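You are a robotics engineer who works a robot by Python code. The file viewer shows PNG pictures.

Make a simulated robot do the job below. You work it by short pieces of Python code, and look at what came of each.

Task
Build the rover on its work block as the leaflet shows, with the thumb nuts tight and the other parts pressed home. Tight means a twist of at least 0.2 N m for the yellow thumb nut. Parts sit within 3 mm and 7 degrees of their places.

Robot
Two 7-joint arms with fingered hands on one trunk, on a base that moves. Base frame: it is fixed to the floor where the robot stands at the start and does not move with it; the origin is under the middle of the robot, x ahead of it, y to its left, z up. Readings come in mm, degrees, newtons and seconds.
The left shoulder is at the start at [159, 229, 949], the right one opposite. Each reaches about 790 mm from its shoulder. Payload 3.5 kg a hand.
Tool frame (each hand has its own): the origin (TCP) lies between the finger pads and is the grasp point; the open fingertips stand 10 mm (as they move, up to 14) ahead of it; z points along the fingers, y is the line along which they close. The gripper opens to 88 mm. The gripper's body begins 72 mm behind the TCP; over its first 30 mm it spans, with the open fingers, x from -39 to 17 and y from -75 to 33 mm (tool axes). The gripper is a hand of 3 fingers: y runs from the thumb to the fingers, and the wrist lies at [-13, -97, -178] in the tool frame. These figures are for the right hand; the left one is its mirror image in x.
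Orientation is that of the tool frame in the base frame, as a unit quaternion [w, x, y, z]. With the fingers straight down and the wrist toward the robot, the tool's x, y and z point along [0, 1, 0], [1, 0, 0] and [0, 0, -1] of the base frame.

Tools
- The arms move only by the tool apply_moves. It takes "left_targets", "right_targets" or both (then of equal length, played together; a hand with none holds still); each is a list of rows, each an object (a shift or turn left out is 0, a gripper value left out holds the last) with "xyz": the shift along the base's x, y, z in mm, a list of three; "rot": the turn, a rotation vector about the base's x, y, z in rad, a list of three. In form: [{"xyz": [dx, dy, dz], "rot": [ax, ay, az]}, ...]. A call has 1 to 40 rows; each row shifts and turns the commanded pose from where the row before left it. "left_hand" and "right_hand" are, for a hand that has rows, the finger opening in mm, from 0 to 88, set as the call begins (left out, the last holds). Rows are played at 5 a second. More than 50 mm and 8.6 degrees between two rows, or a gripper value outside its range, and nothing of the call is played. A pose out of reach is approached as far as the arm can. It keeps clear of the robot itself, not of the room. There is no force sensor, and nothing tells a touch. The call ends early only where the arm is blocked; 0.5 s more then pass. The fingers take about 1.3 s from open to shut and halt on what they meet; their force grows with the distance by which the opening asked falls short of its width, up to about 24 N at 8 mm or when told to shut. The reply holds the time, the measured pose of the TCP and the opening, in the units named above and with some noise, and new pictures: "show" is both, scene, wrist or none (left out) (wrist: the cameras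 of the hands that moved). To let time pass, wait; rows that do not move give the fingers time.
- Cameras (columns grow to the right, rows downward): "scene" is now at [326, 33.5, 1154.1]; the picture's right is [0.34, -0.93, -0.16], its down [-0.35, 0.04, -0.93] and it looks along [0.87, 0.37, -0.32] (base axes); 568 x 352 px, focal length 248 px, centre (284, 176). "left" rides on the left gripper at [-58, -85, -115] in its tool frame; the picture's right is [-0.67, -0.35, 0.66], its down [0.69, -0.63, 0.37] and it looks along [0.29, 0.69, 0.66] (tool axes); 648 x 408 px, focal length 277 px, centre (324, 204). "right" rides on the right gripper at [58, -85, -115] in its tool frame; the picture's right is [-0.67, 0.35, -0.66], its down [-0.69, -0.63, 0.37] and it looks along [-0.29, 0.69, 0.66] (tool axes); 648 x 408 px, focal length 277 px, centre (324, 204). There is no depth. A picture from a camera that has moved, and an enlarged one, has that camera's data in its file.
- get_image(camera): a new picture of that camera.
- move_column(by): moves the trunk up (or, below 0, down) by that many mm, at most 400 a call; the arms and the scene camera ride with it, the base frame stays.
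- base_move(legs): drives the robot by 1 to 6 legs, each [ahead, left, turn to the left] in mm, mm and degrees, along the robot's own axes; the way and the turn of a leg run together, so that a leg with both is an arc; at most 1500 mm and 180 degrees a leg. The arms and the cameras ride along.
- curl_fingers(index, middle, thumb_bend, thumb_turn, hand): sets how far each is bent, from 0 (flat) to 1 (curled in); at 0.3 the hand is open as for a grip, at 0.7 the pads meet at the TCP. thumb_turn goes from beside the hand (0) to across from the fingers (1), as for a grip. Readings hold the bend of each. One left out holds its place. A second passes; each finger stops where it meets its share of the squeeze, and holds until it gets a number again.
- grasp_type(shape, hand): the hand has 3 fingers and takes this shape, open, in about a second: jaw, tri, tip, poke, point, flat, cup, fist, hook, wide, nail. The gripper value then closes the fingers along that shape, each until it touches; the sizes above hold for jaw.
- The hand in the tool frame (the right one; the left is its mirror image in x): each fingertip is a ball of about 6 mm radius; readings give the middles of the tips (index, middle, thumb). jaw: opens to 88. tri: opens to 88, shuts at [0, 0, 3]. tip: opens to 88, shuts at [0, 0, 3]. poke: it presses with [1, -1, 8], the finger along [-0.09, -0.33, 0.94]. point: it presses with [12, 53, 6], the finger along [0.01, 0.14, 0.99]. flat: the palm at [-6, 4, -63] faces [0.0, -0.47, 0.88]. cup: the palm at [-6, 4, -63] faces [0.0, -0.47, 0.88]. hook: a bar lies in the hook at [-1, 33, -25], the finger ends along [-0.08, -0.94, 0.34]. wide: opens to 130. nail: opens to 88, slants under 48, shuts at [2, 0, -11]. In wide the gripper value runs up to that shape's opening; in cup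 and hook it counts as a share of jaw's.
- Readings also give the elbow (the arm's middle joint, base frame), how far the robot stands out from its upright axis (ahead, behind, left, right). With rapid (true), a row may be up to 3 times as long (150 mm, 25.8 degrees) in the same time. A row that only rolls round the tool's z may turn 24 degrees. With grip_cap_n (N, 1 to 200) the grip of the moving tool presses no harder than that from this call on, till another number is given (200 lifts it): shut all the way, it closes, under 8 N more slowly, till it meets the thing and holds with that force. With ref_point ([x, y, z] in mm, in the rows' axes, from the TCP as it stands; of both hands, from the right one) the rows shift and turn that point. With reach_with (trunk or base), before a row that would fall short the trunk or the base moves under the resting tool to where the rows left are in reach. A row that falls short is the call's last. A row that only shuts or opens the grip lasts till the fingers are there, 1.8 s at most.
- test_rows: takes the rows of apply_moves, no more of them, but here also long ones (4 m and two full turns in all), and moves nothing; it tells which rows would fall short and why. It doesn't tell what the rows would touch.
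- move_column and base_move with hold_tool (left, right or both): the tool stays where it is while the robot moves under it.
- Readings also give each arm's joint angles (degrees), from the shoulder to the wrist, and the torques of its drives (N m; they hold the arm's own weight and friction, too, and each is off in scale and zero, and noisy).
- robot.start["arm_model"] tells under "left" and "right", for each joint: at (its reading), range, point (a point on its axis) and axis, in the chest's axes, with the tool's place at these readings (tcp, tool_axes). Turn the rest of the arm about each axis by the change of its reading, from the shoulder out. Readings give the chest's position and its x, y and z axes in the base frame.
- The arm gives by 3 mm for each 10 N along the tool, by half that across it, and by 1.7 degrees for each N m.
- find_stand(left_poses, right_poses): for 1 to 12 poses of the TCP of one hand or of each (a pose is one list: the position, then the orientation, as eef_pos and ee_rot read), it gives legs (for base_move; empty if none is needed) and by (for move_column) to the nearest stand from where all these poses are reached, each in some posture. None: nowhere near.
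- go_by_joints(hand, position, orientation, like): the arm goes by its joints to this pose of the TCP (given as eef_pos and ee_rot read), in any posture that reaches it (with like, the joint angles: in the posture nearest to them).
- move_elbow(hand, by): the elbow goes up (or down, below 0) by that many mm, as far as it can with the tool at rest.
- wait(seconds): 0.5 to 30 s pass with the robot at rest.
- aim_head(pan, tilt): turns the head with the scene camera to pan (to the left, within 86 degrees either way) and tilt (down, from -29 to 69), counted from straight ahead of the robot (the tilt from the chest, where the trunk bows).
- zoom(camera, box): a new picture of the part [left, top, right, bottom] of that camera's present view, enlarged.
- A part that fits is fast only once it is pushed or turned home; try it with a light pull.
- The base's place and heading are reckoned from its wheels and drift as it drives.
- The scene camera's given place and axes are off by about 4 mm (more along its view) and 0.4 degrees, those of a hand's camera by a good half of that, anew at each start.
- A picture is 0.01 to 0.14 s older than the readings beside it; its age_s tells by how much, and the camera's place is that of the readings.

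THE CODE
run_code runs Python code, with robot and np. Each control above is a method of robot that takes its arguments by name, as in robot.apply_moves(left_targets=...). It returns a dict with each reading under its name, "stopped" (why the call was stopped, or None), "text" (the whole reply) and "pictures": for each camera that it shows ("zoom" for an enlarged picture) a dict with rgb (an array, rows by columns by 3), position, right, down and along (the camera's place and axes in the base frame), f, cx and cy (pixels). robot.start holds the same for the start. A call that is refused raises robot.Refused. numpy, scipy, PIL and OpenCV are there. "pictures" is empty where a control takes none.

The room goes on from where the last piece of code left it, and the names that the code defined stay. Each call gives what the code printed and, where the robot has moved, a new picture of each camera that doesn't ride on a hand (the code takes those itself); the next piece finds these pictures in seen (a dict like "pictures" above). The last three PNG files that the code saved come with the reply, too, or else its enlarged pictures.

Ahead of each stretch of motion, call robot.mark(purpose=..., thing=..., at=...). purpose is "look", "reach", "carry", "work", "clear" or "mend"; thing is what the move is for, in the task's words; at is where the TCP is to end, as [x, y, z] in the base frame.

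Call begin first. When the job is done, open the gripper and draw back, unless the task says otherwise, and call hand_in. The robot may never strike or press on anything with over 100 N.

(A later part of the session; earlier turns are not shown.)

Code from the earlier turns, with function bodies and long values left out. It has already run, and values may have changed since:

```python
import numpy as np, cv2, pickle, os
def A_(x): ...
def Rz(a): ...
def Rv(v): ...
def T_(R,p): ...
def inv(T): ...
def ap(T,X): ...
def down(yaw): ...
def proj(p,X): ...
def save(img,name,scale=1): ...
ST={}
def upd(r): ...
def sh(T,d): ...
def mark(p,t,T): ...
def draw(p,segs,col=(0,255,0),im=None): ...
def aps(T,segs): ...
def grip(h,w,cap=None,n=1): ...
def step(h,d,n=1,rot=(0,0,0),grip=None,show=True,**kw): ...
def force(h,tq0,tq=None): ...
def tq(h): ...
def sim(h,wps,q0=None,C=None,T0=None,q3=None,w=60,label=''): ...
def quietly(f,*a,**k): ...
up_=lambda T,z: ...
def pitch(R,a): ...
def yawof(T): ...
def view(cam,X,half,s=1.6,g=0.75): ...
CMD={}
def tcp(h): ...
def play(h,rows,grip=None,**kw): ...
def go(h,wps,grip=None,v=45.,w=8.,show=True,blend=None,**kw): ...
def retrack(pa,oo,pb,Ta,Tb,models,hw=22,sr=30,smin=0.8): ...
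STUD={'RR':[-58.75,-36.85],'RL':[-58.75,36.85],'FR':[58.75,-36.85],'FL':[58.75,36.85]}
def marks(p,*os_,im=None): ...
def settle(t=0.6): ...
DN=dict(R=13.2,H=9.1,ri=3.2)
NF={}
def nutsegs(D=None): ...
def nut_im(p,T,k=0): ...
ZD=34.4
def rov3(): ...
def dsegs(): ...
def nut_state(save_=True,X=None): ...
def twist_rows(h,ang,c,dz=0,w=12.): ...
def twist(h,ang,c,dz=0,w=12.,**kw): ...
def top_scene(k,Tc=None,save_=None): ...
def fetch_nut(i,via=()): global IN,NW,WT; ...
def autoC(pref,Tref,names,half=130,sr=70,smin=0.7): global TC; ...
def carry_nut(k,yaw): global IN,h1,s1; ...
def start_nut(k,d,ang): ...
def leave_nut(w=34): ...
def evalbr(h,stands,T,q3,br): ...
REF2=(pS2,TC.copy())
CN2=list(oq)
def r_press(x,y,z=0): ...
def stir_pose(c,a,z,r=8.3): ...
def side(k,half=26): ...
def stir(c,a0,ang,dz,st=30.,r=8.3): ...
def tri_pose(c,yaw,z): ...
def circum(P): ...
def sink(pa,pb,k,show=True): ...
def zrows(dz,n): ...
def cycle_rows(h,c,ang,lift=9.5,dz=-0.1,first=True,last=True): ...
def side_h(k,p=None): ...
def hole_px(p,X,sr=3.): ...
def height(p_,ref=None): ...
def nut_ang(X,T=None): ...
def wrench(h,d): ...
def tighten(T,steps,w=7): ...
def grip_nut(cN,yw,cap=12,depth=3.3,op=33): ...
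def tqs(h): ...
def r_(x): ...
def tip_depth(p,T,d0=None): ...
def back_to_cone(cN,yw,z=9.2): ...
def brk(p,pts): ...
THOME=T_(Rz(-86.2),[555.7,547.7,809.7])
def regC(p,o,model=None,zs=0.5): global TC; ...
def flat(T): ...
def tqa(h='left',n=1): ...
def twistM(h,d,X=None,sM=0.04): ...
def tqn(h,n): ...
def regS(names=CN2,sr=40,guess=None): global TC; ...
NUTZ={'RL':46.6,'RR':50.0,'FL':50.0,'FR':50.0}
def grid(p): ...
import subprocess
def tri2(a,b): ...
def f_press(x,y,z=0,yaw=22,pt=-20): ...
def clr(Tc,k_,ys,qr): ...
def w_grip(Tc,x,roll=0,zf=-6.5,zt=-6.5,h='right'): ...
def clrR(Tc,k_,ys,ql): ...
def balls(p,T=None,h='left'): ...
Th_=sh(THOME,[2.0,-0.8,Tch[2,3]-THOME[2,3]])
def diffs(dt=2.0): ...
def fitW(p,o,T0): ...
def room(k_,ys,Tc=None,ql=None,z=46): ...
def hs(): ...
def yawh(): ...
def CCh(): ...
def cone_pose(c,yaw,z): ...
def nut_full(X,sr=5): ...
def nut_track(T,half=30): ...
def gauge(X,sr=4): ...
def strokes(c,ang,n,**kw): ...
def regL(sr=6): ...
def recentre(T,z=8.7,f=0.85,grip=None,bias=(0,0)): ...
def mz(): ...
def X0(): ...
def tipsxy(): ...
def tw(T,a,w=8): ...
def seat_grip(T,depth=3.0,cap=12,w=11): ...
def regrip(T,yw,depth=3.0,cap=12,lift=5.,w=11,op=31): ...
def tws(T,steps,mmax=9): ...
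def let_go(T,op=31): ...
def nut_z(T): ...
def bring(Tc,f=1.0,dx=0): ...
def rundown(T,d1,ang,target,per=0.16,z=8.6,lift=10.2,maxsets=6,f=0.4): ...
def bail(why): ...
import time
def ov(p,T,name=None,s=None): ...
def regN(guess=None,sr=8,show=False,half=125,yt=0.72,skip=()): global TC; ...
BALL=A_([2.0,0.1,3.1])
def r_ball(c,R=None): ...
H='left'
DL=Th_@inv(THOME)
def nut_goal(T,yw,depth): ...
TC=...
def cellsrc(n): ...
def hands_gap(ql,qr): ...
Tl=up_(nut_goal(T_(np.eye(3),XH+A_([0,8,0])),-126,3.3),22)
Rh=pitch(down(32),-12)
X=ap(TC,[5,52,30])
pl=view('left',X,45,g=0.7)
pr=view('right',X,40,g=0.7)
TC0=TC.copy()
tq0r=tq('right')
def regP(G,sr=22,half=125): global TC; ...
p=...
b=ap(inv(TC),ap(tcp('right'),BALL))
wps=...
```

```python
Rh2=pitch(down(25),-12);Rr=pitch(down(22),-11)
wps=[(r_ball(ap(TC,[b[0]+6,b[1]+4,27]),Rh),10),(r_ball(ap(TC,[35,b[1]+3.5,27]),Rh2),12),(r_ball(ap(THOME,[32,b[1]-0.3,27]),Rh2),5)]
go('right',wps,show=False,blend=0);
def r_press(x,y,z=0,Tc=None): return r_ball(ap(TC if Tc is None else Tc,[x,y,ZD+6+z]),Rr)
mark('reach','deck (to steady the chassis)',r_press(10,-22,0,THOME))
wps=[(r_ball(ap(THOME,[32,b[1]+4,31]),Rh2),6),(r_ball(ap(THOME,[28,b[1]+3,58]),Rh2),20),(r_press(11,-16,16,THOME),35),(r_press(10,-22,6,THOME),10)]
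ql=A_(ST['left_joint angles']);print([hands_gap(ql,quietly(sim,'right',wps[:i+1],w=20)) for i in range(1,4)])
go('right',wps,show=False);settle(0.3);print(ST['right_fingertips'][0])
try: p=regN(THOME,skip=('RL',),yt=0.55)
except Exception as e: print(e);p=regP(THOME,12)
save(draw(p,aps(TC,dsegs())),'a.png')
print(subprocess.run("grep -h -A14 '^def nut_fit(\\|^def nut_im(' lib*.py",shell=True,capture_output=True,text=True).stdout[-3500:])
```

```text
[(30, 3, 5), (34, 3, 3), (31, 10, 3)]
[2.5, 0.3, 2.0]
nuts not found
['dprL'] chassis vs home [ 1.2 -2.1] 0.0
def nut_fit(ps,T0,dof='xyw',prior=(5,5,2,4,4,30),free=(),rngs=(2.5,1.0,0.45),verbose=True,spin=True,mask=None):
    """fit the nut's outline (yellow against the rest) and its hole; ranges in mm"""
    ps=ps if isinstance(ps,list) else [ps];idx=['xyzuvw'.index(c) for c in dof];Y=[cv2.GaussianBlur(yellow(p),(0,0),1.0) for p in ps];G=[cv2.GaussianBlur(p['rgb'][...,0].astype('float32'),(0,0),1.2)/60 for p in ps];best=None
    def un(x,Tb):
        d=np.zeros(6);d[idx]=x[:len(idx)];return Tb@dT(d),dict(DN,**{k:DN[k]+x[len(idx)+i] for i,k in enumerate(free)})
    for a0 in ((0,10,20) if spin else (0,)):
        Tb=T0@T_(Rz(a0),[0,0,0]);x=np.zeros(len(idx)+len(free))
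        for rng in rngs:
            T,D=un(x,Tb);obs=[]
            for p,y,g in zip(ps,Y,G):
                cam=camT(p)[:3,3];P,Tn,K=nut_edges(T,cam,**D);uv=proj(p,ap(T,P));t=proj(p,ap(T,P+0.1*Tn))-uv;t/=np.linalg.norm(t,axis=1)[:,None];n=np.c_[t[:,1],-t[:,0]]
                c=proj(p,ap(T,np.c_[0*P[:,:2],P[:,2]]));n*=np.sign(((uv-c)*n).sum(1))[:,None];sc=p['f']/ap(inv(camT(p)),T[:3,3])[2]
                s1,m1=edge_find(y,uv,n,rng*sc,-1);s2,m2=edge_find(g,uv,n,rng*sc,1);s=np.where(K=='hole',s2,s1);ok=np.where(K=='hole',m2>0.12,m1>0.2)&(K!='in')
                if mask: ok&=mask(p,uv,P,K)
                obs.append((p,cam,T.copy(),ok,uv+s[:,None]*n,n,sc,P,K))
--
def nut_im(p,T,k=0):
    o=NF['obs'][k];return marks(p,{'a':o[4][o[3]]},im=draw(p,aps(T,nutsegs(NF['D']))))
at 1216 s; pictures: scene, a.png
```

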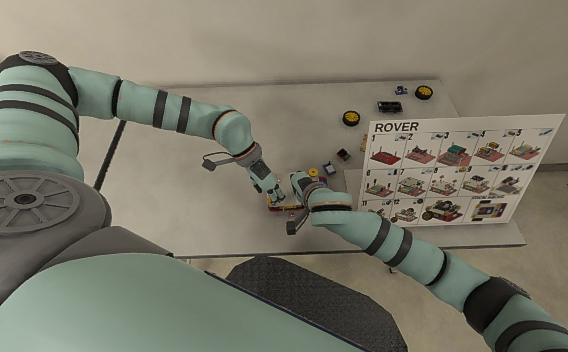

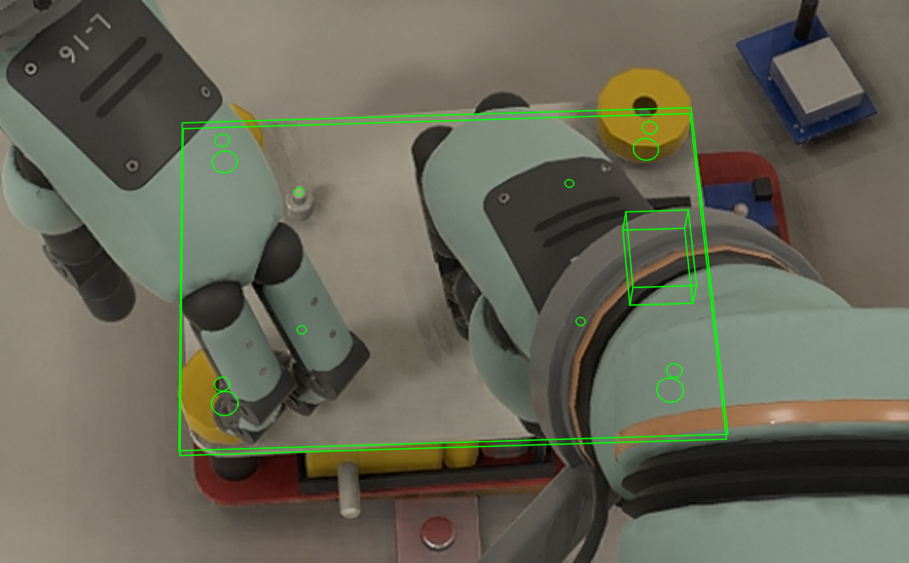

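```python
print(nutsegs(DN)[0][:4].round(2),DN)
T,p,d=gauge(ap(Th_,STUD['RR']+[46.1])+A_([-2,0,0]),6);save(nut_im(p,T),'a.png');print(T[:3,3],yawof(T))
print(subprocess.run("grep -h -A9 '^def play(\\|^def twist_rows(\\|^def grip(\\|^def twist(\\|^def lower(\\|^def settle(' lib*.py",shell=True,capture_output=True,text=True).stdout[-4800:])
```

```text
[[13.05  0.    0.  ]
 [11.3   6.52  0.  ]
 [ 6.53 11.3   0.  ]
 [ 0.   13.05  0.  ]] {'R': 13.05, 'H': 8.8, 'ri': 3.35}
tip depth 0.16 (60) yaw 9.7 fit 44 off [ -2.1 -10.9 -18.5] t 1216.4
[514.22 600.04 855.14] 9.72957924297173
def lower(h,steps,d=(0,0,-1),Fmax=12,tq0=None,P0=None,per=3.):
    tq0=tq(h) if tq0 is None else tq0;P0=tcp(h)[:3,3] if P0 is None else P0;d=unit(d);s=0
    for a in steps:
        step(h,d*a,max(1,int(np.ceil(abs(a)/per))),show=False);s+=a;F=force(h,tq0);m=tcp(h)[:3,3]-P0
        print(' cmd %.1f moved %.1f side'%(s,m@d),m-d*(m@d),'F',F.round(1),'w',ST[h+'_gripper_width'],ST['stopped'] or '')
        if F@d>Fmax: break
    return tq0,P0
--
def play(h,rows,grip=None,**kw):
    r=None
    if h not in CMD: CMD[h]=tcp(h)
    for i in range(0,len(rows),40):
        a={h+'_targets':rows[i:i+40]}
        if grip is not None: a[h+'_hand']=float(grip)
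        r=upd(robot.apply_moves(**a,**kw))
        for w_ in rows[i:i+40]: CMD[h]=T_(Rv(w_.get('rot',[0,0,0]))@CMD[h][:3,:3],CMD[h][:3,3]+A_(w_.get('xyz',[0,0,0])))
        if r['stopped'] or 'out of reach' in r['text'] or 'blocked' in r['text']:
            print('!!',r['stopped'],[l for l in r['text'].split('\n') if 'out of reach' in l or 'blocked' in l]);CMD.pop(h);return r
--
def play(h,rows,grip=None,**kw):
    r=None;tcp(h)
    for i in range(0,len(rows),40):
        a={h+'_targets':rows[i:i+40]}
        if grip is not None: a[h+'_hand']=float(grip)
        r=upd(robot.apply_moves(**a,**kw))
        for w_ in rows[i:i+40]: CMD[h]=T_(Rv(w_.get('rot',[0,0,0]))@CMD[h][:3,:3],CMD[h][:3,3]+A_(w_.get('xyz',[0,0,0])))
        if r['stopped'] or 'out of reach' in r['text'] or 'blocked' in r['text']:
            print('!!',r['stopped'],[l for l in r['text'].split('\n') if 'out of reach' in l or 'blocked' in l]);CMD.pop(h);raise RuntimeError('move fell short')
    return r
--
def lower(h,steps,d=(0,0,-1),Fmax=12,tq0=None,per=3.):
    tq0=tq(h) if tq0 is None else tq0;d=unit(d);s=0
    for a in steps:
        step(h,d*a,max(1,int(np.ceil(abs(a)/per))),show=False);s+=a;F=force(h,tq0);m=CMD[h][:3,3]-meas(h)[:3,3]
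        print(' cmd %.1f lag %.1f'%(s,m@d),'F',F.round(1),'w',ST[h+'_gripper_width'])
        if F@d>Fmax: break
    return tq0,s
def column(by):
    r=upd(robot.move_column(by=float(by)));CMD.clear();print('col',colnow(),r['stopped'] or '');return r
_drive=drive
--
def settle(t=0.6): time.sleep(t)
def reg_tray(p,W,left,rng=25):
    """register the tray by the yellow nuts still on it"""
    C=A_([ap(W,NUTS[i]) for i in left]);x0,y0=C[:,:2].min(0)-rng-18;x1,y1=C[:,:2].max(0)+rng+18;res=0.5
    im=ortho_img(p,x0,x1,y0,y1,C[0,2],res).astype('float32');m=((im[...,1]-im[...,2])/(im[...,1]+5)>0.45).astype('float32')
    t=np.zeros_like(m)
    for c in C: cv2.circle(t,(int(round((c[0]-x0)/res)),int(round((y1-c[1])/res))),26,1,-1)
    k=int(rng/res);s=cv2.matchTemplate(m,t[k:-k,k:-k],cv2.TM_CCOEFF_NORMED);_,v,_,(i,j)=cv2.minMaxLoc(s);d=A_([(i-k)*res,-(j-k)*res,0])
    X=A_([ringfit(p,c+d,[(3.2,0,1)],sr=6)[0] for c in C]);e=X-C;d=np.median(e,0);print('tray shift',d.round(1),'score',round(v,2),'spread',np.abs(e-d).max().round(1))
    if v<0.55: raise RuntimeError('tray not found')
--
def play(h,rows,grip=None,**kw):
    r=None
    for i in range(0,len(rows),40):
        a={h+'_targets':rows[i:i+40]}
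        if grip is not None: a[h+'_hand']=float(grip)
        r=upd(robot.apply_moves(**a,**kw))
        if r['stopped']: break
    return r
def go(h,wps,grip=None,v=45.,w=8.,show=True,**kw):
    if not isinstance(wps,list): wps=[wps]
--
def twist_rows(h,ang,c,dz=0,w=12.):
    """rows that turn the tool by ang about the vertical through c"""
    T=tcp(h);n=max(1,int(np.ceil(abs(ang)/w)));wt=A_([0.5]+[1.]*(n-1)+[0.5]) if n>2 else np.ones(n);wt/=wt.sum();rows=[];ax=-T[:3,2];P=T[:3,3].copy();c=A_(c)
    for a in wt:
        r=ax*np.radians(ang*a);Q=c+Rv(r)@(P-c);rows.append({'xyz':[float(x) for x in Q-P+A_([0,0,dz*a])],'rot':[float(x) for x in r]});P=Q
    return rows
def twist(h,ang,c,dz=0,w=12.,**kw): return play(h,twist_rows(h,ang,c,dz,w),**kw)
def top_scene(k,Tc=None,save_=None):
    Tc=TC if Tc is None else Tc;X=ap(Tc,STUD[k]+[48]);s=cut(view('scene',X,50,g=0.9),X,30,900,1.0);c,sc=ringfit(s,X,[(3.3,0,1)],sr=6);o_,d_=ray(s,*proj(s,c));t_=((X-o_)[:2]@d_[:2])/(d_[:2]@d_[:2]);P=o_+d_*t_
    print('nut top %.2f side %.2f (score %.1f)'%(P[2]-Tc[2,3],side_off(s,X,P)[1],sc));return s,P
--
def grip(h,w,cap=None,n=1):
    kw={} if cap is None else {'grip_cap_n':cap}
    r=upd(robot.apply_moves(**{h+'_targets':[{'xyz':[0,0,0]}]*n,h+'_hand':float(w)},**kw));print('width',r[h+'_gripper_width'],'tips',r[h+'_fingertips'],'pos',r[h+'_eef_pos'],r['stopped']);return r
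at 1216 s; pictures: a.png
```

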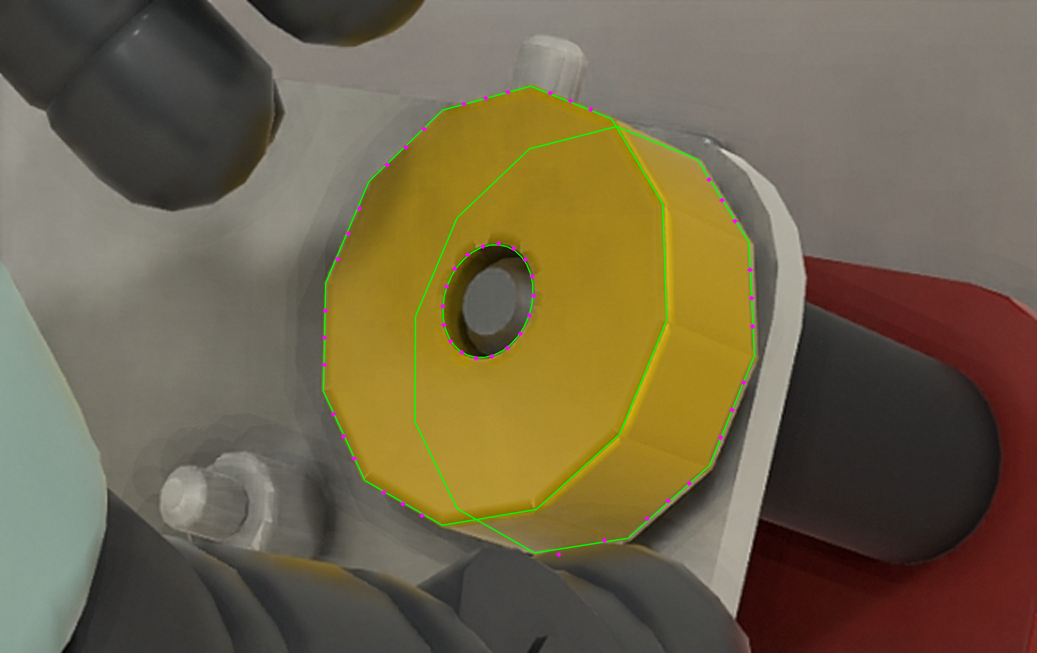

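```python
code24='''
BALL=A_([2.0,0.1,3.1])
def r_ball(c,R=None):
    R=Rr if R is None else R
    return T_(R,A_(c)-R@BALL)
def nut_goal(T,yw,depth): R=down(yw);return T_(R,T[:3,3]-A_([0,0,depth])-R@A_([X0(),-0.3,2.7]))
def centre_on(T,depth=3.2):
    x0=X0();T,p=nut_full(T[:3,3]);R=tcp(H)[:3,:3]
    Tg=T_(R,T[:3,3]-A_([0,0,depth])-R@A_([x0,-0.3,2.7]));e=Tg[:3,3]-tcp(H)[:3,3];Tg=sh(Tg,-0.25*e*A_([1,1,0]));go(H,[(Tg,4)],show=False);settle(0.3)
    for it in range(3):
        T,p=nut_full(T[:3,3],3);x=ap(inv(tcp(H)),T[:3,3]);print(' corr',e.round(1),'in tool',x.round(1),'yaw %.1f'%(yawof(T)%30),'flat off %.0f'%((yawh()-yawof(T))%30-15),'depth %.2f'%tip_depth(p,T)[0],'m %.3f'%mz())
        if abs(x[0]-x0)<0.8 and abs(x[1]+0.3)<1.2 and -0.6<x[2]-2.7+depth<0.5: return T,p
        if it==2: raise RuntimeError('off centre')
        e=R@(x-A_([x0,-0.3,2.7-depth]));step(H,e*0.75,1,show=False);settle(0.3)
def qtwist(T,ang,dn,up=6.,cap=12,w=21.):
    t0=ST['t'];m0=mz();L0=tq('right');log=[]
    play('right',zrows(-dn,2));F=force('right',L0)
    if -F[2]<4.5: d=min(2.5,(6.5+F[2])/2.2);play('right',zrows(-d,1));dn+=d;F=force('right',L0)
    log.append('press %.1f F %s tip %s t %.1f'%(dn,F.round(1),ST['right_fingertips'][0],ST['t']-t0))
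    quietly(grip,H,0,cap);tp=A_(ST[H+'_fingertips']);log.append('shut %s m %.3f t %.1f'%(tp.tolist(),mz()-m0,ST['t']-t0));ok=abs(tp[2,0])<2.2 and 15.5<ST[H+'_gripper_width']<24
    if ok: twist(H,-ang,T[:3,3],-0.002*ang,w=w);log.append('twist %s m %.3f t %.1f F %s'%(ST[H+'_fingertips'],mz()-m0,ST['t']-t0,force('right',L0).round(1)))
    m1=mz();L1=tq(H);pz=view(H,T[:3,3],30,g=0.9)
    upd(robot.apply_moves(left_targets=zrows(0,3),right_targets=[{'xyz':[0,0,0]}]+zrows(up,2),left_hand=33.));CMD['right']=up_(CMD['right'],up)
    wr,_=twistM(H,L1-tq(H));log.append('let go: twist %.3f / %.3f F %s free m %.3f t %.1f'%(m1-mz(),-wr[5],wr[:3].round(1),mz()-m0,ST['t']-t0));print('\\n'.join(log));NF['pz']=pz;NF['tw']=m1-mz();NF['ok']=ok
'''
open('lib24.py','w').write(code24);exec(code24)
mark('reach','rear right thumb nut',nut_goal(T,-126,3.2))
go('left',[(up_(nut_goal(T,-126,3.2),8),10)],show=False);settle(0.3)
T,p=centre_on(T);y0=yawof(T)%30;P0=T[:3,3].copy()
mark('work','rear right thumb nut',tcp('left'))
qtwist(T,63,8.0)
pz=NF['pz'];save(pz['rgb'],'a.png')
T,p,d=gauge(T[:3,3],6);save(nut_im(p,T),'b.png');print('nut moved',(T[:3,3]-P0).round(1),'yaw',y0,'->',yawof(T)%30)
```

```text
corr [ 0.   0.2 -7.8] in tool [ 2.3 -0.6 -0.3] yaw 9.8 flat off -1 depth 0.20 m 0.040
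press 10.0 F [ 0.4  1.  -5.8] tip [1.7, -0.4, 2.2] t 1.3
shut [[-5.0, 5.1, 3.4], [8.6, 9.0, 4.1], [-1.1, -17.2, 3.3]] m 0.068 t 3.1
let go: twist 0.099 / 0.030 F [-0.8 -1.1 -3.9] free m -0.031 t 5.3
Traceback (most recent call last):
  File "code439", line 33, in <module>
    T,p,d=gauge(T[:3,3],6);save(nut_im(p,T),'b.png');print('nut moved',(T[:3,3]-P0).round(1),'yaw',y0,'->',yawof(T)%30)
          ~~~~~^^^^^^^^^^^
RuntimeError: nut not seen 6
at 1223 s; pictures: scene, a.png
```

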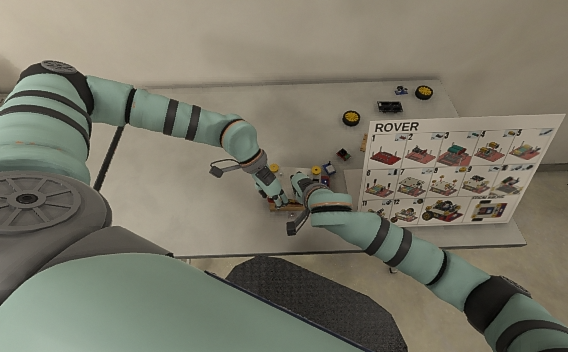

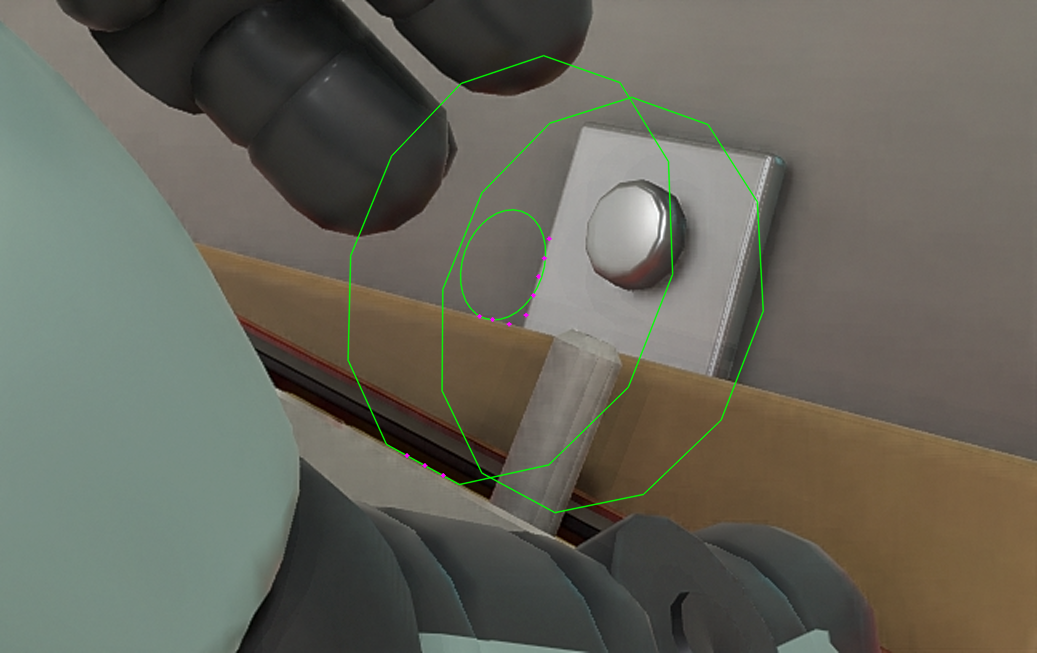

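```python
p=view('scene',ap(THOME,[5,10,25]),130,g=0.85);save(draw(p,aps(THOME,dsegs())),'a.png');save(NF['pz']['rgb'],'b.png')
pr=view('right',ap(THOME,[-30,-20,20]),75,g=0.7);save(pr['rgb'],'c.png');print(ST['t'],ST['left_fingertips'],ST['right_fingertips'])
```

```text
1223.3 [[-4.8, 21.6, 3.8], [9.0, 22.8, 4.5], [0.6, -22.5, 2.6]] [[1.5, 0.2, 1.2], [-7.3, -3.9, -40.2], [5.0, -1.9, -33.6]]
at 1223 s; pictures: a.png, b.png, c.png
```

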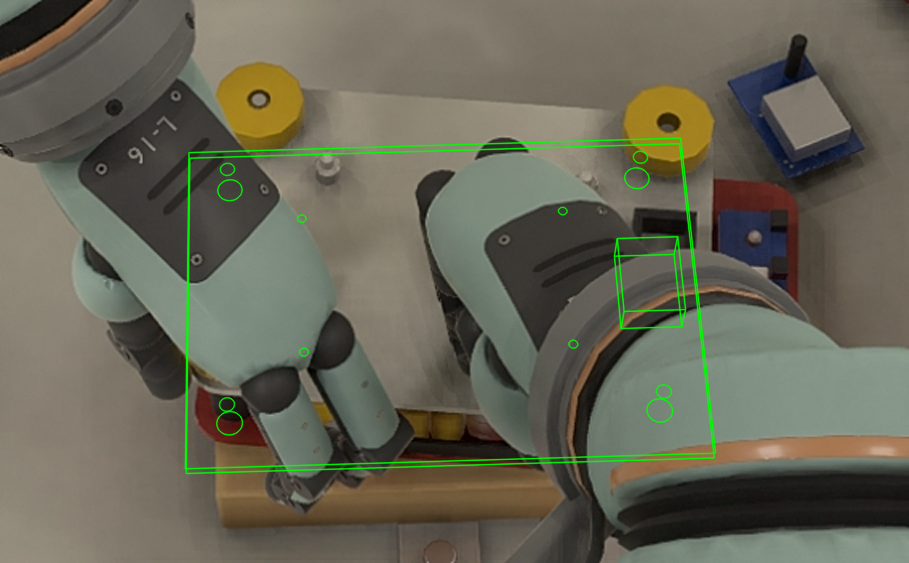

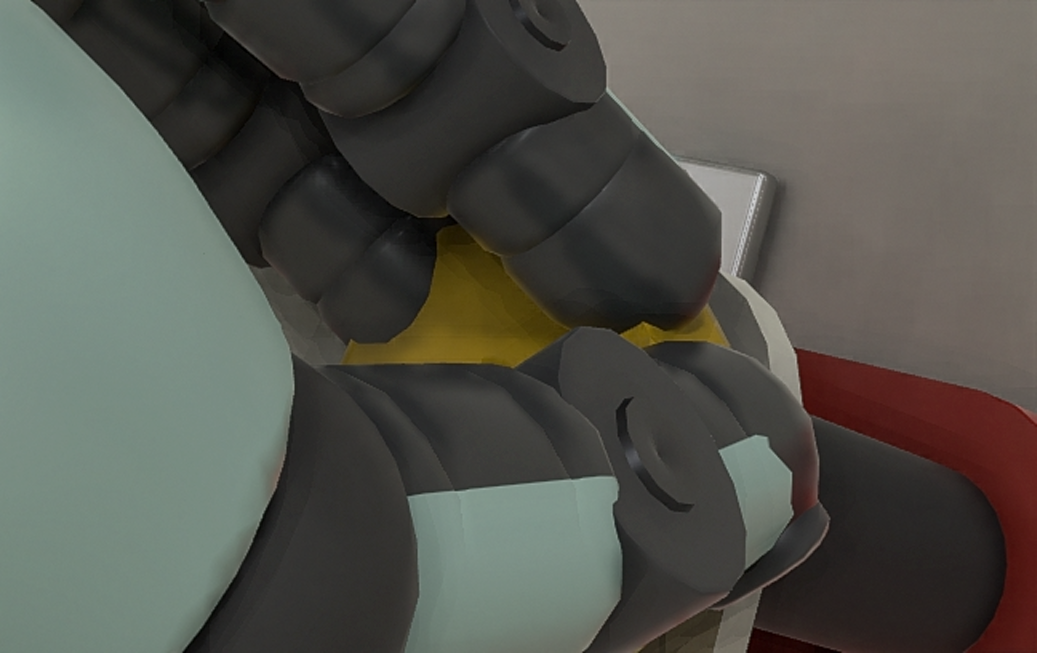

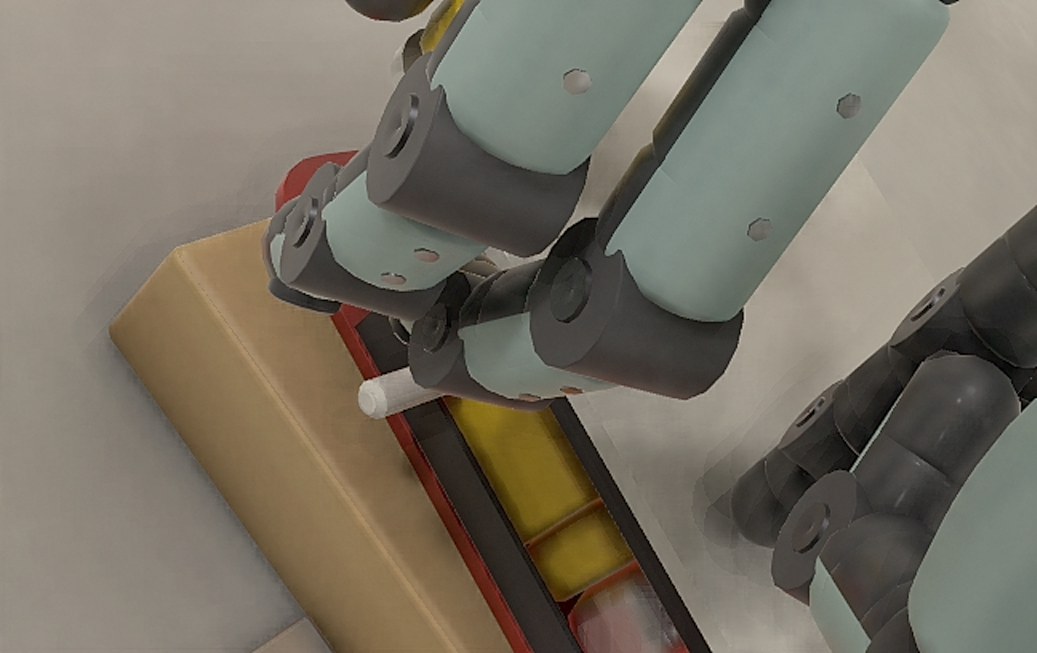

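```python
NUTZ['RR']=46.4;NUTZ['RL']=46.4
p=regN(THOME@T_(Rz(-6),[5,15,0]),skip=('RR','FR'),yt=0.55);save(draw(p,aps(TC,dsegs())),'a.png')
print('ball',ap(inv(TC),ap(tcp('right'),BALL)))
Rr=pitch(down(30),-11)
Tl=sh(tcp('left'),[0,10,18]);ql=quietly(sim,'left',[Tl],w=30)
wps=[(r_press(0,-20,14),10),(r_press(-3,16,12),25),(r_press(-3,18,4),8)]
print([hands_gap(ql,quietly(sim,'right',wps[:i+1],w=20)) for i in range(3)]);sim('right',wps)
```

```text
['nRL', 'nFL', 'pL', 'dkrL', 'dkfL'] chassis vs home [ 4.66 16.07] -6.98
ball [  9.8  -37.4   42.19]
[(26, 3, 3), (30, 3, 5), (28, 3, 5)]
 q [ 46.  13. -70.  95.  32. -63.  58.] err 0 margin 36(j2) leaf/wall/table [ 92. 445. 107.] elbow [ 295.  224. 1029.]
 q [ 50.  11. -70.  86.  34. -57.  55.] err 0 margin 34(j2) leaf/wall/table [ 73. 409. 105.] elbow [ 317.  236. 1045.]
 q [ 50.  10. -70.  85.  33. -55.  54.] err 0 margin 33(j2) leaf/wall/table [ 71. 407.  96.] elbow [ 315.  239. 1042.]
at 1223 s; pictures: a.png
```

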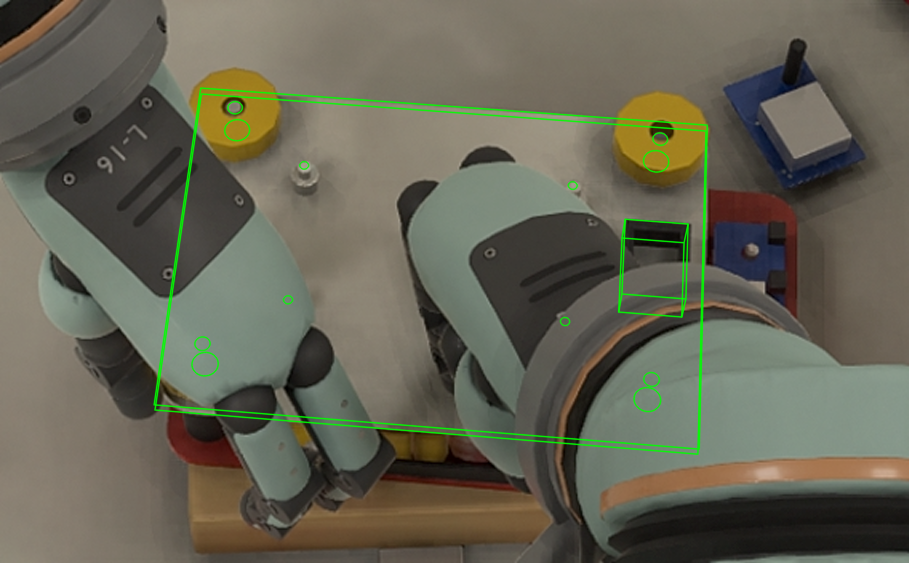

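```python
code24+='''
class Trk:
    """quick tracking of the chassis in a fixed enlarged view of the head camera"""
    PT={'RL':[-58.75,36.85,46.4],'pRL':[-37.9,21,42],'FL':[58.75,36.85,48],'FR':[58.75,-36.85,46.6],'sh':[-29,-60,11],'pFL':[35.6,21,42],'RR':[-58.75,-36.85,46.4],'pRR':[-37.9,-21,42],'pFR':[35.6,-21,42],'so':[58.7,0,44]}
    def __init__(s,names):
        s.X=ap(THOME,[5,8,25]);s.p=view('scene',s.X,125,g=0.85);s.T=TC.copy();s.g=s.gr(s.p);s.n=names;s.uv={n:np.round(proj(s.p,ap(TC,s.PT[n]))).astype(int) for n in names};s.last={n:s.uv[n].copy() for n in names};s.ims=[]
    def gr(s,p): return cv2.GaussianBlur(p['rgb'].astype('float32').mean(2),(0,0),1.2)
    def now(s):
        p=view('scene',s.X,125,g=0.85);g=s.gr(p);A=[];B=[];h=17;r=26;s.ims.append(p['rgb'])
        for n in s.n:
            u,v=s.uv[n];a,b=s.last[n];t=s.g[v-h:v+h+1,u-h:u+h+1]
            if min(a,b)-h-r<0 or b+h+r>=g.shape[0]: continue
            m=cv2.matchTemplate(g[b-h-r:b+h+r+1,a-h-r:a+h+r+1],t,cv2.TM_CCOEFF_NORMED);_,sc,_,(i,j)=cv2.minMaxLoc(m)
            if sc<0.75: continue
            s.last[n]=A_([a+i-r,b+j-r]).astype(int);z=ap(s.T,s.PT[n])[2];A.append(onz(s.p,u,v,z)[:2]);B.append(onz(s.p,*s.last[n],z)[:2])
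        if not A: return None
        A=A_(A);B=A_(B);a=A-A.mean(0);b=B-B.mean(0);th=np.arctan2((a[:,0]*b[:,1]-a[:,1]*b[:,0]).sum(),(a*b).sum()) if len(A)>1 else 0.
        R=Rz(np.degrees(th));t=np.r_[B.mean(0),0]-R@np.r_[A.mean(0),0];s.Tn=T_(R,t)@s.T;D=inv(THOME)@s.Tn;return np.r_[D[:2,3],yawof(D),len(A)]
'''
open('lib24.py','w').write(code24);exec(code24)
mark('mend','chassis (bring it back to the middle)',r_press(-3,18,0))
go('left',[(up_(tcp('left'),12),8),(Tl,10)],show=False);go('right',wps,show=False);settle(0.3)
k=Trk(['RL','pRL','sh','FR','pFR']);print(k.now());save(marks(k.p,{n:tuple(k.uv[n]) for n in k.n}),'a.png')
```

```text
[ 4.66 16.07 -6.98  5.  ]
at 1226 s; pictures: scene, a.png
```

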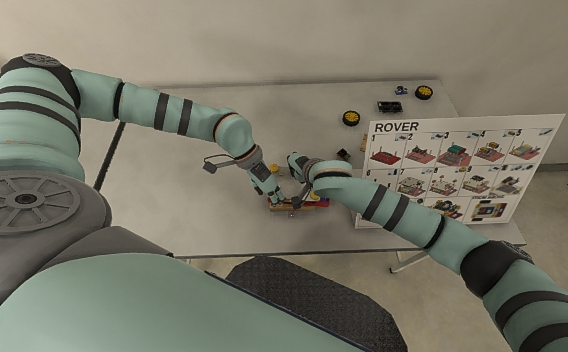

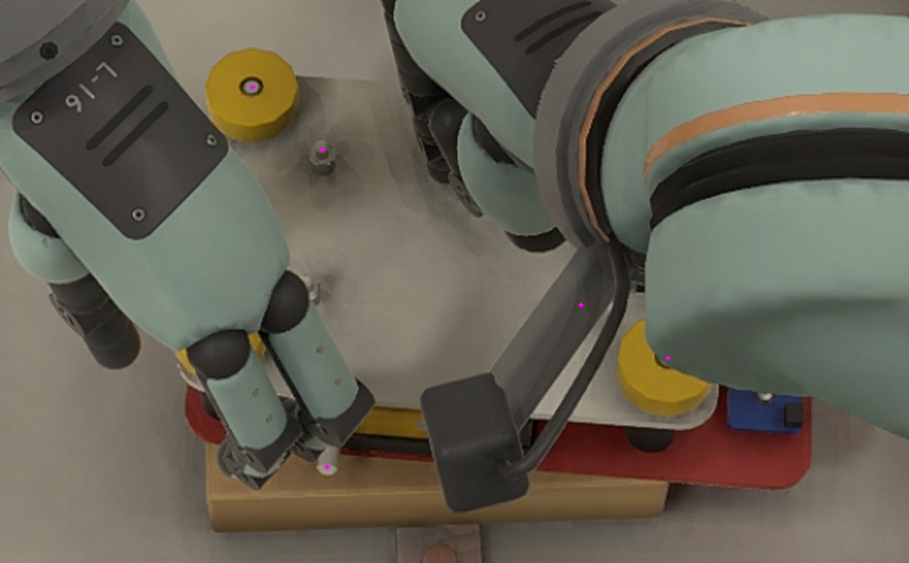

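```python
Trk.PT['spFR']=[58.75,-40,4]
k=Trk(['RL','pRL','sh','spFR']);s0=k.now();L0=tq('right');t0=ST['t'];w0=time.time()
play('right',zrows(-8,2));print('F',force('right',L0).round(1),ST['right_fingertips'][0],'t',ST['t']-t0)
for i in range(14):
    s=k.now();print('%.1f'%(time.time()-w0),'t %.1f'%(ST['t']-t0),None if s is None else s.round(1))
    if s is None or s[1]>s0[1]+4 or s[1]<1 or abs(s[0])>14 or abs(s[2])>12: break
    if ST['t']-t0>5: break
print('F',force('right',L0).round(1),ST['right_fingertips'][0])
play('right',zrows(8,2));settle(0.3);s=k.now();print('end t %.1f'%(ST['t']-t0),s);save(k.ims[-1],'a.png')
```

```text
F [-2.5 -1.6 -3.4] [1.5, 0.2, 1.2] t 0.6000000000001364
3.5 t 0.6 [ 4.3 16.5 -6.7  4. ]
6.6 t 0.6 [ 3.6 16.9 -6.7  4. ]
9.5 t 0.6 [ 3.  17.3 -6.5  4. ]
12.8 t 0.6 [ 2.5 17.7 -6.3  4. ]
16.3 t 0.6 [ 2.  18.2 -6.2  3. ]
19.2 t 0.6 [ 1.4 18.6 -6.2  3. ]
22.2 t 0.6 [ 0.5 19.1 -6.   3. ]
25.2 t 0.6 [-0.3 19.5 -6.1  3. ]
28.1 t 0.6 [-0.6 20.  -5.8  3. ]
31.4 t 0.6 [-1.2 20.3 -5.6  3. ]
F [-2.5 -1.6 -3.4] [1.5, 0.2, 1.2]
end t 5.4 [-2.18 20.67 -5.64  3.  ]
at 1232 s; pictures: scene, a.png
```

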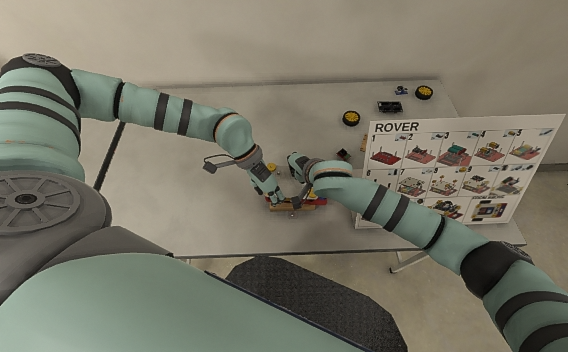

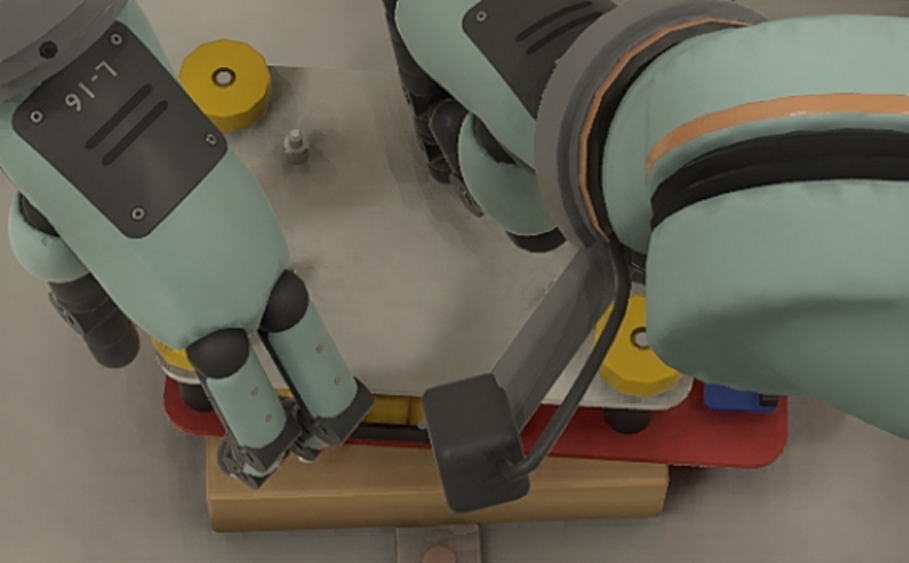

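```python
TC=k.Tn.copy();Rh=pitch(down(32),-12)
Tl=up_(nut_goal(T_(np.eye(3),ap(Th_,STUD['RR']+[46.1])+A_([-3,12,0])),-126,3.3),22);ql=quietly(sim,'left',[Tl],w=30)
wps=[(r_ball(ap(TC,[2,40,50]),Rh),25),(r_ball(ap(TC,[2,61,46]),Rh),15),(r_ball(ap(TC,[2,61,27]),Rh),10),(r_ball(ap(THOME,[5,54.5-4,27]),Rh),6)]
print([hands_gap(ql,quietly(sim,'right',wps[:i+1],w=20)) for i in range(4)],Tl[:3,3],tcp('left')[:3,3]);sim('right',wps)
```

```text
[(23, 3, 5), (20, 3, 5), (17, 10, 5), (20, 10, 5)] [512.4  615.89 876.76] [512.6  610.98 872.86]
 q [ 54.   9. -71.  78.  37. -49.  49.] err 0 margin 32(j2) leaf/wall/table [ 61. 381. 101.] elbow [ 331.  246. 1057.]
 q [ 56.   7. -71.  71.  39. -44.  44.] err 0 margin 30(j2) leaf/wall/table [ 51. 360.  97.] elbow [ 341.  258. 1065.]
 q [ 54.   5. -71.  68.  37. -41.  42.] err 0 margin 28(j2) leaf/wall/table [ 45. 360.  78.] elbow [ 336.  265. 1057.]
 q [ 50.   9. -71.  77.  33. -47.  47.] err 0 margin 32(j2) leaf/wall/table [ 59. 391.  78.] elbow [ 318.  248. 1043.]
at 1232 s; pictures: none, as the robot has not moved
```

```python
ql=A_(ST['left_joint angles']);print([hands_gap(ql,quietly(sim,'right',wps[:i+1],w=20)) for i in range(4)])
mark('mend','chassis (draw it back to the middle of the block)',wps[-1][0])
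go('right',wps[:3],show=False);go('right',wps[3:],show=False)
Rr=pitch(down(22),-20)
w2=[(r_ball(ap(THOME,[5,55,31]),Rh),6),(r_ball(ap(THOME,[7,54,58]),Rh),20),(r_ball(ap(THOME,[30,-60,62])),40),(r_ball(ap(THOME,[36,-68,52])),15)]
mark('reach','chassis (a stop at the deck edge)',r_ball(ap(THOME,[38,-64,29])))
go('right',w2,show=False);settle(0.3)
try: p=regN(THOME@T_(Rz(0),[-2,-3,0]),skip=('RR','FR'),yt=0.55,sr=10)
except Exception as e: print(e);p=regP(THOME@T_(Rz(0),[-2,-3,0]),25)
save(draw(p,aps(TC,dsegs())),'a.png');print(ST['right_fingertips'][0])
```

```text
[(18, 3, 5), (15, 3, 5), (16, 10, 5), (17, 10, 5)]
nuts not found
['dpfL', 'pL', 'dkrL', 'dkfL', 'dkfR'] chassis vs home [-8.7 -5.1] 0.1
[1.4, -0.2, 1.9]
at 1237 s; pictures: scene, a.png
```

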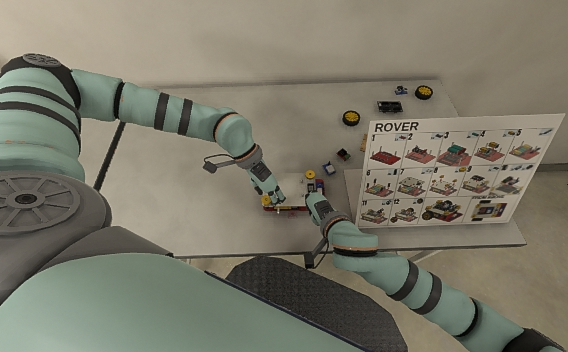

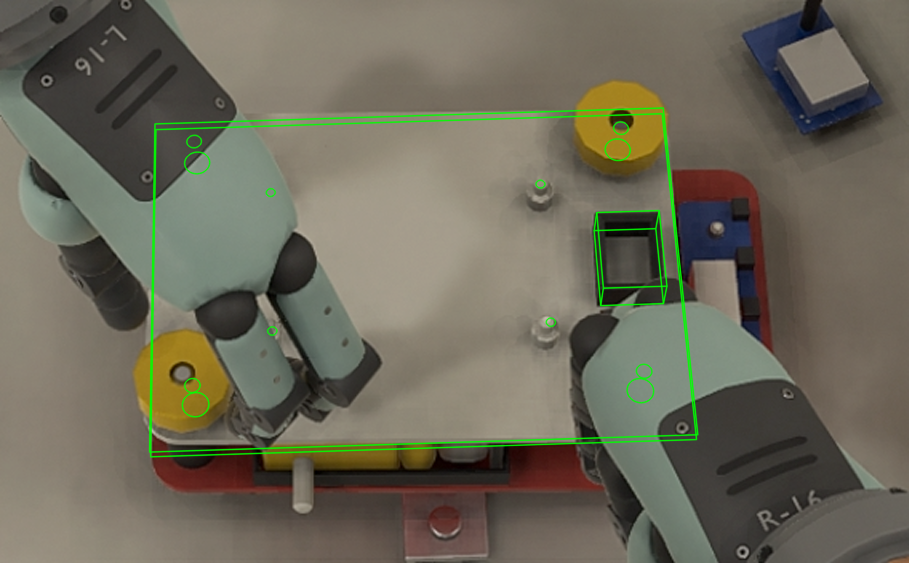

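```python
p=regN(THOME@T_(Rz(-1.2),[-10,-3.5,0]),skip=('RL','FR'),yt=0.55,sr=6)
go('right',[(r_ball(ap(TC,[37,-63,44])),12),(r_ball(ap(TC,[37,-62,29])),8)],show=False)
X=ap(DL@TC,STUD['RR']+[46.1]);T,p,d=gauge(X,6);yw=-126+(yawof(T)-15+126+15)%30-15;print(yw,ST['right_fingertips'][0])
mark('reach','rear right thumb nut',nut_goal(T,yw,3.0))
go('left',[(up_(nut_goal(T,yw,3.0),13),12),(up_(nut_goal(T,yw,3.0),8),8)],show=False);settle(0.3)
T,p=centre_on(T,3.0);save(nut_im(p,T),'a.png')
pr=view('right',T[:3,3],30,g=0.7);save(pr['rgb'],'b.png');print(ST['right_fingertips'][0],ST['t'])
```

```text
['nRR', 'nFL', 'pL', 'dkrL', 'dkfL', 'dkrR'] chassis vs home [-9.73 -3.56] -1.62
tip depth 0.12 (77) yaw 0.1 fit 40 off [  0.8   4.1 -13.9] t 1238.5
-134.9256383394125 [1.4, -0.2, 1.9]
 corr [ 0.5  0.  -8.3] in tool [ 1.6 -0.4 -0.2] yaw 0.3 flat off -0 depth 0.20 m -0.003
[1.4, -0.2, 1.9] 1240.5
at 1240 s; pictures: scene, a.png, b.png
```

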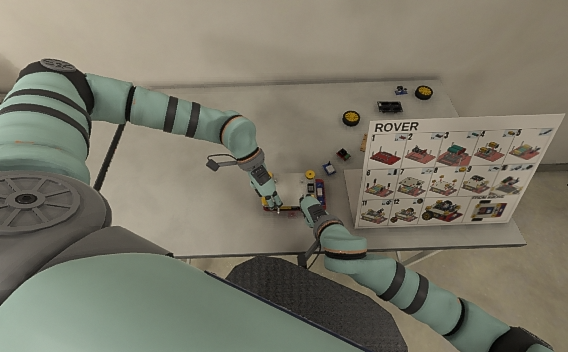

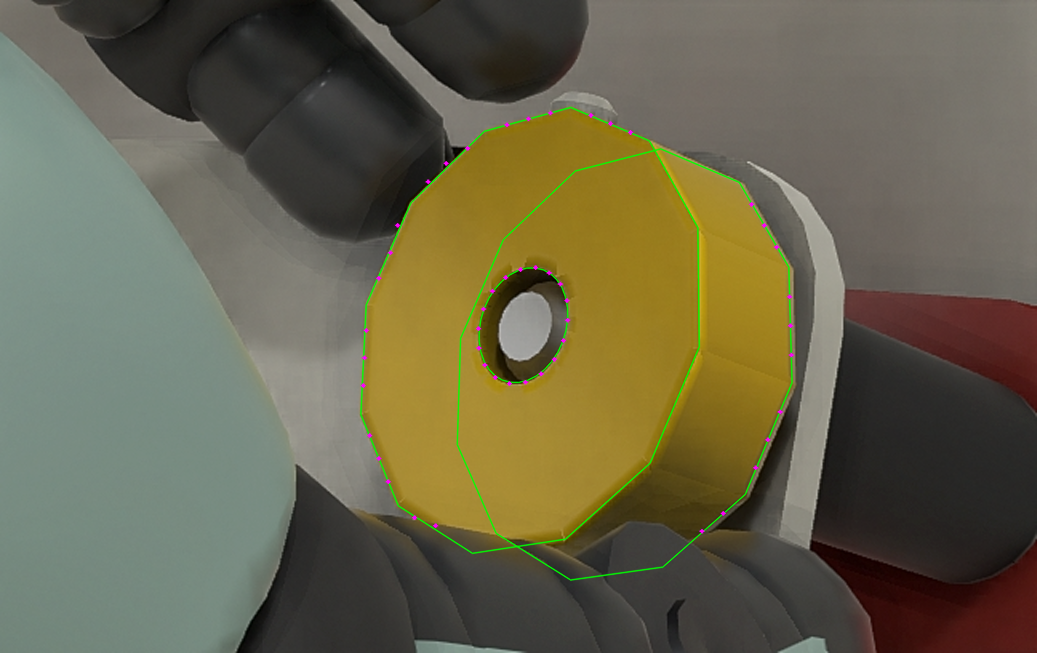

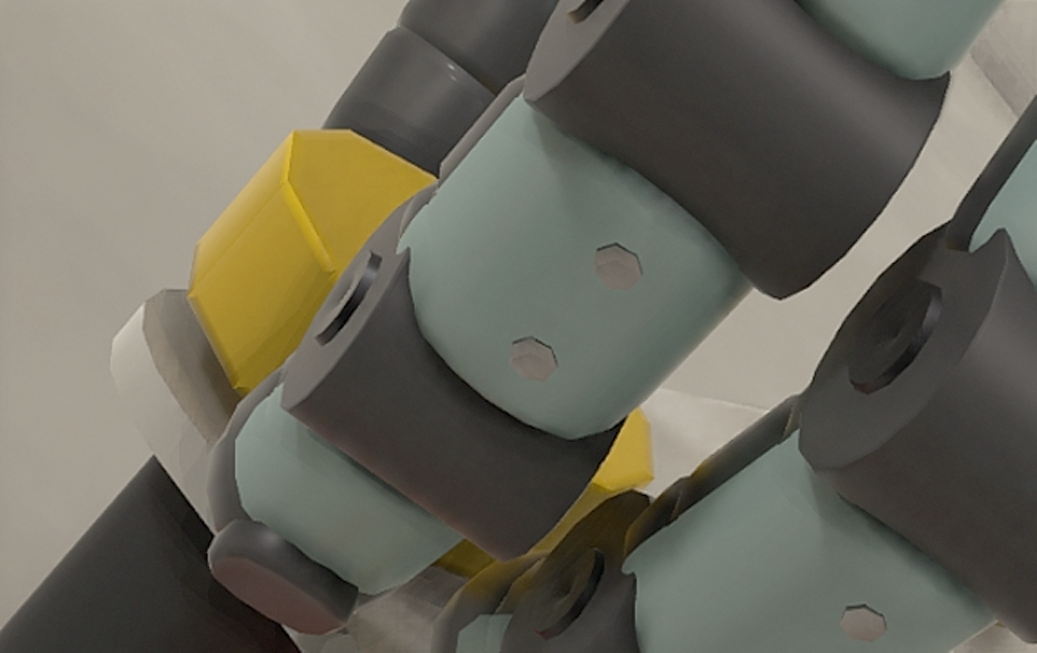

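```python
code24+='''
def qturn(T,ang,w=15.,cap=12,lift=12.,op=35.,pre=2,dz=0.):
    t0=ST['t'];m0=mz();L0=tq(H);c=T[:3,3]
    T0=tcp(H);rows=[]
    def add(rs):
        for w_ in rs: CMD[H]=T_(Rv(w_.get('rot',[0,0,0]))@CMD[H][:3,:3],CMD[H][:3,3]+A_(w_.get('xyz',[0,0,0])))
        rows.extend(rs)
    for i in range(pre): add(twist_rows(H,-1.,c,0,5))
    add(twist_rows(H,-(ang-pre),c,dz,21.5));CMD[H]=T0
    play(H,rows,grip=w,grip_cap_n=cap);tp=ST[H+'_fingertips'];tr=ST['right_fingertips'][0];S1=dict(ST);t1=ST['t']
    play(H,[{'xyz':[0,0,0.5]}]+zrows(lift-0.5,2),grip=op);S2=dict(ST);m2=mz();L2=tq(H)
    ST.update(S1);m1=mz();L1=tq(H);ST.update(S2);wr,_=twistM(H,L1-L2)
    print('held %.1f s; tips'%(t1-t0),tp,'stop finger',tr,'| twist %.3f / %.3f / %.3f F'%(m1-m0,m1-m2,-wr[5]),wr[:3].round(1));NF['tw']=m1-m2
'''
open('lib24.py','w').write(code24);exec(code24)
mark('work','rear right thumb nut',tcp('left'));y0=yawof(T)%30;P0=T[:3,3].copy();C0=TC.copy()
qturn(T,64)
try:
    T,p,d=gauge(T[:3,3],8);save(nut_im(p,T),'b.png');print('nut moved',(T[:3,3]-P0).round(1),'yaw',y0,'->',yawof(T)%30)
except Exception as e: print(e)
p=view('scene',ap(THOME,[5,0,25]),130,g=0.85);save(draw(p,aps(TC,dsegs())),'c.png')
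```

```text
held 1.6 s; tips [[-3.9, 11.8, 2.6], [8.8, 9.8, 2.8], [-4.0, -13.1, 2.3]] stop finger [1.4, -0.2, 1.9] | twist 0.145 / 0.024 / 0.048 F [ 0.8 -1.7 -0.8]
tip depth 0.20 (72) yaw 29.4 fit 41 off [-0.3 -1.2 -8.5] t 1244.0
nut moved [-0.8 -0.7  0.3] yaw 0.32920980908097724 -> 29.437685305947376
at 1244 s; pictures: scene, b.png, c.png
```

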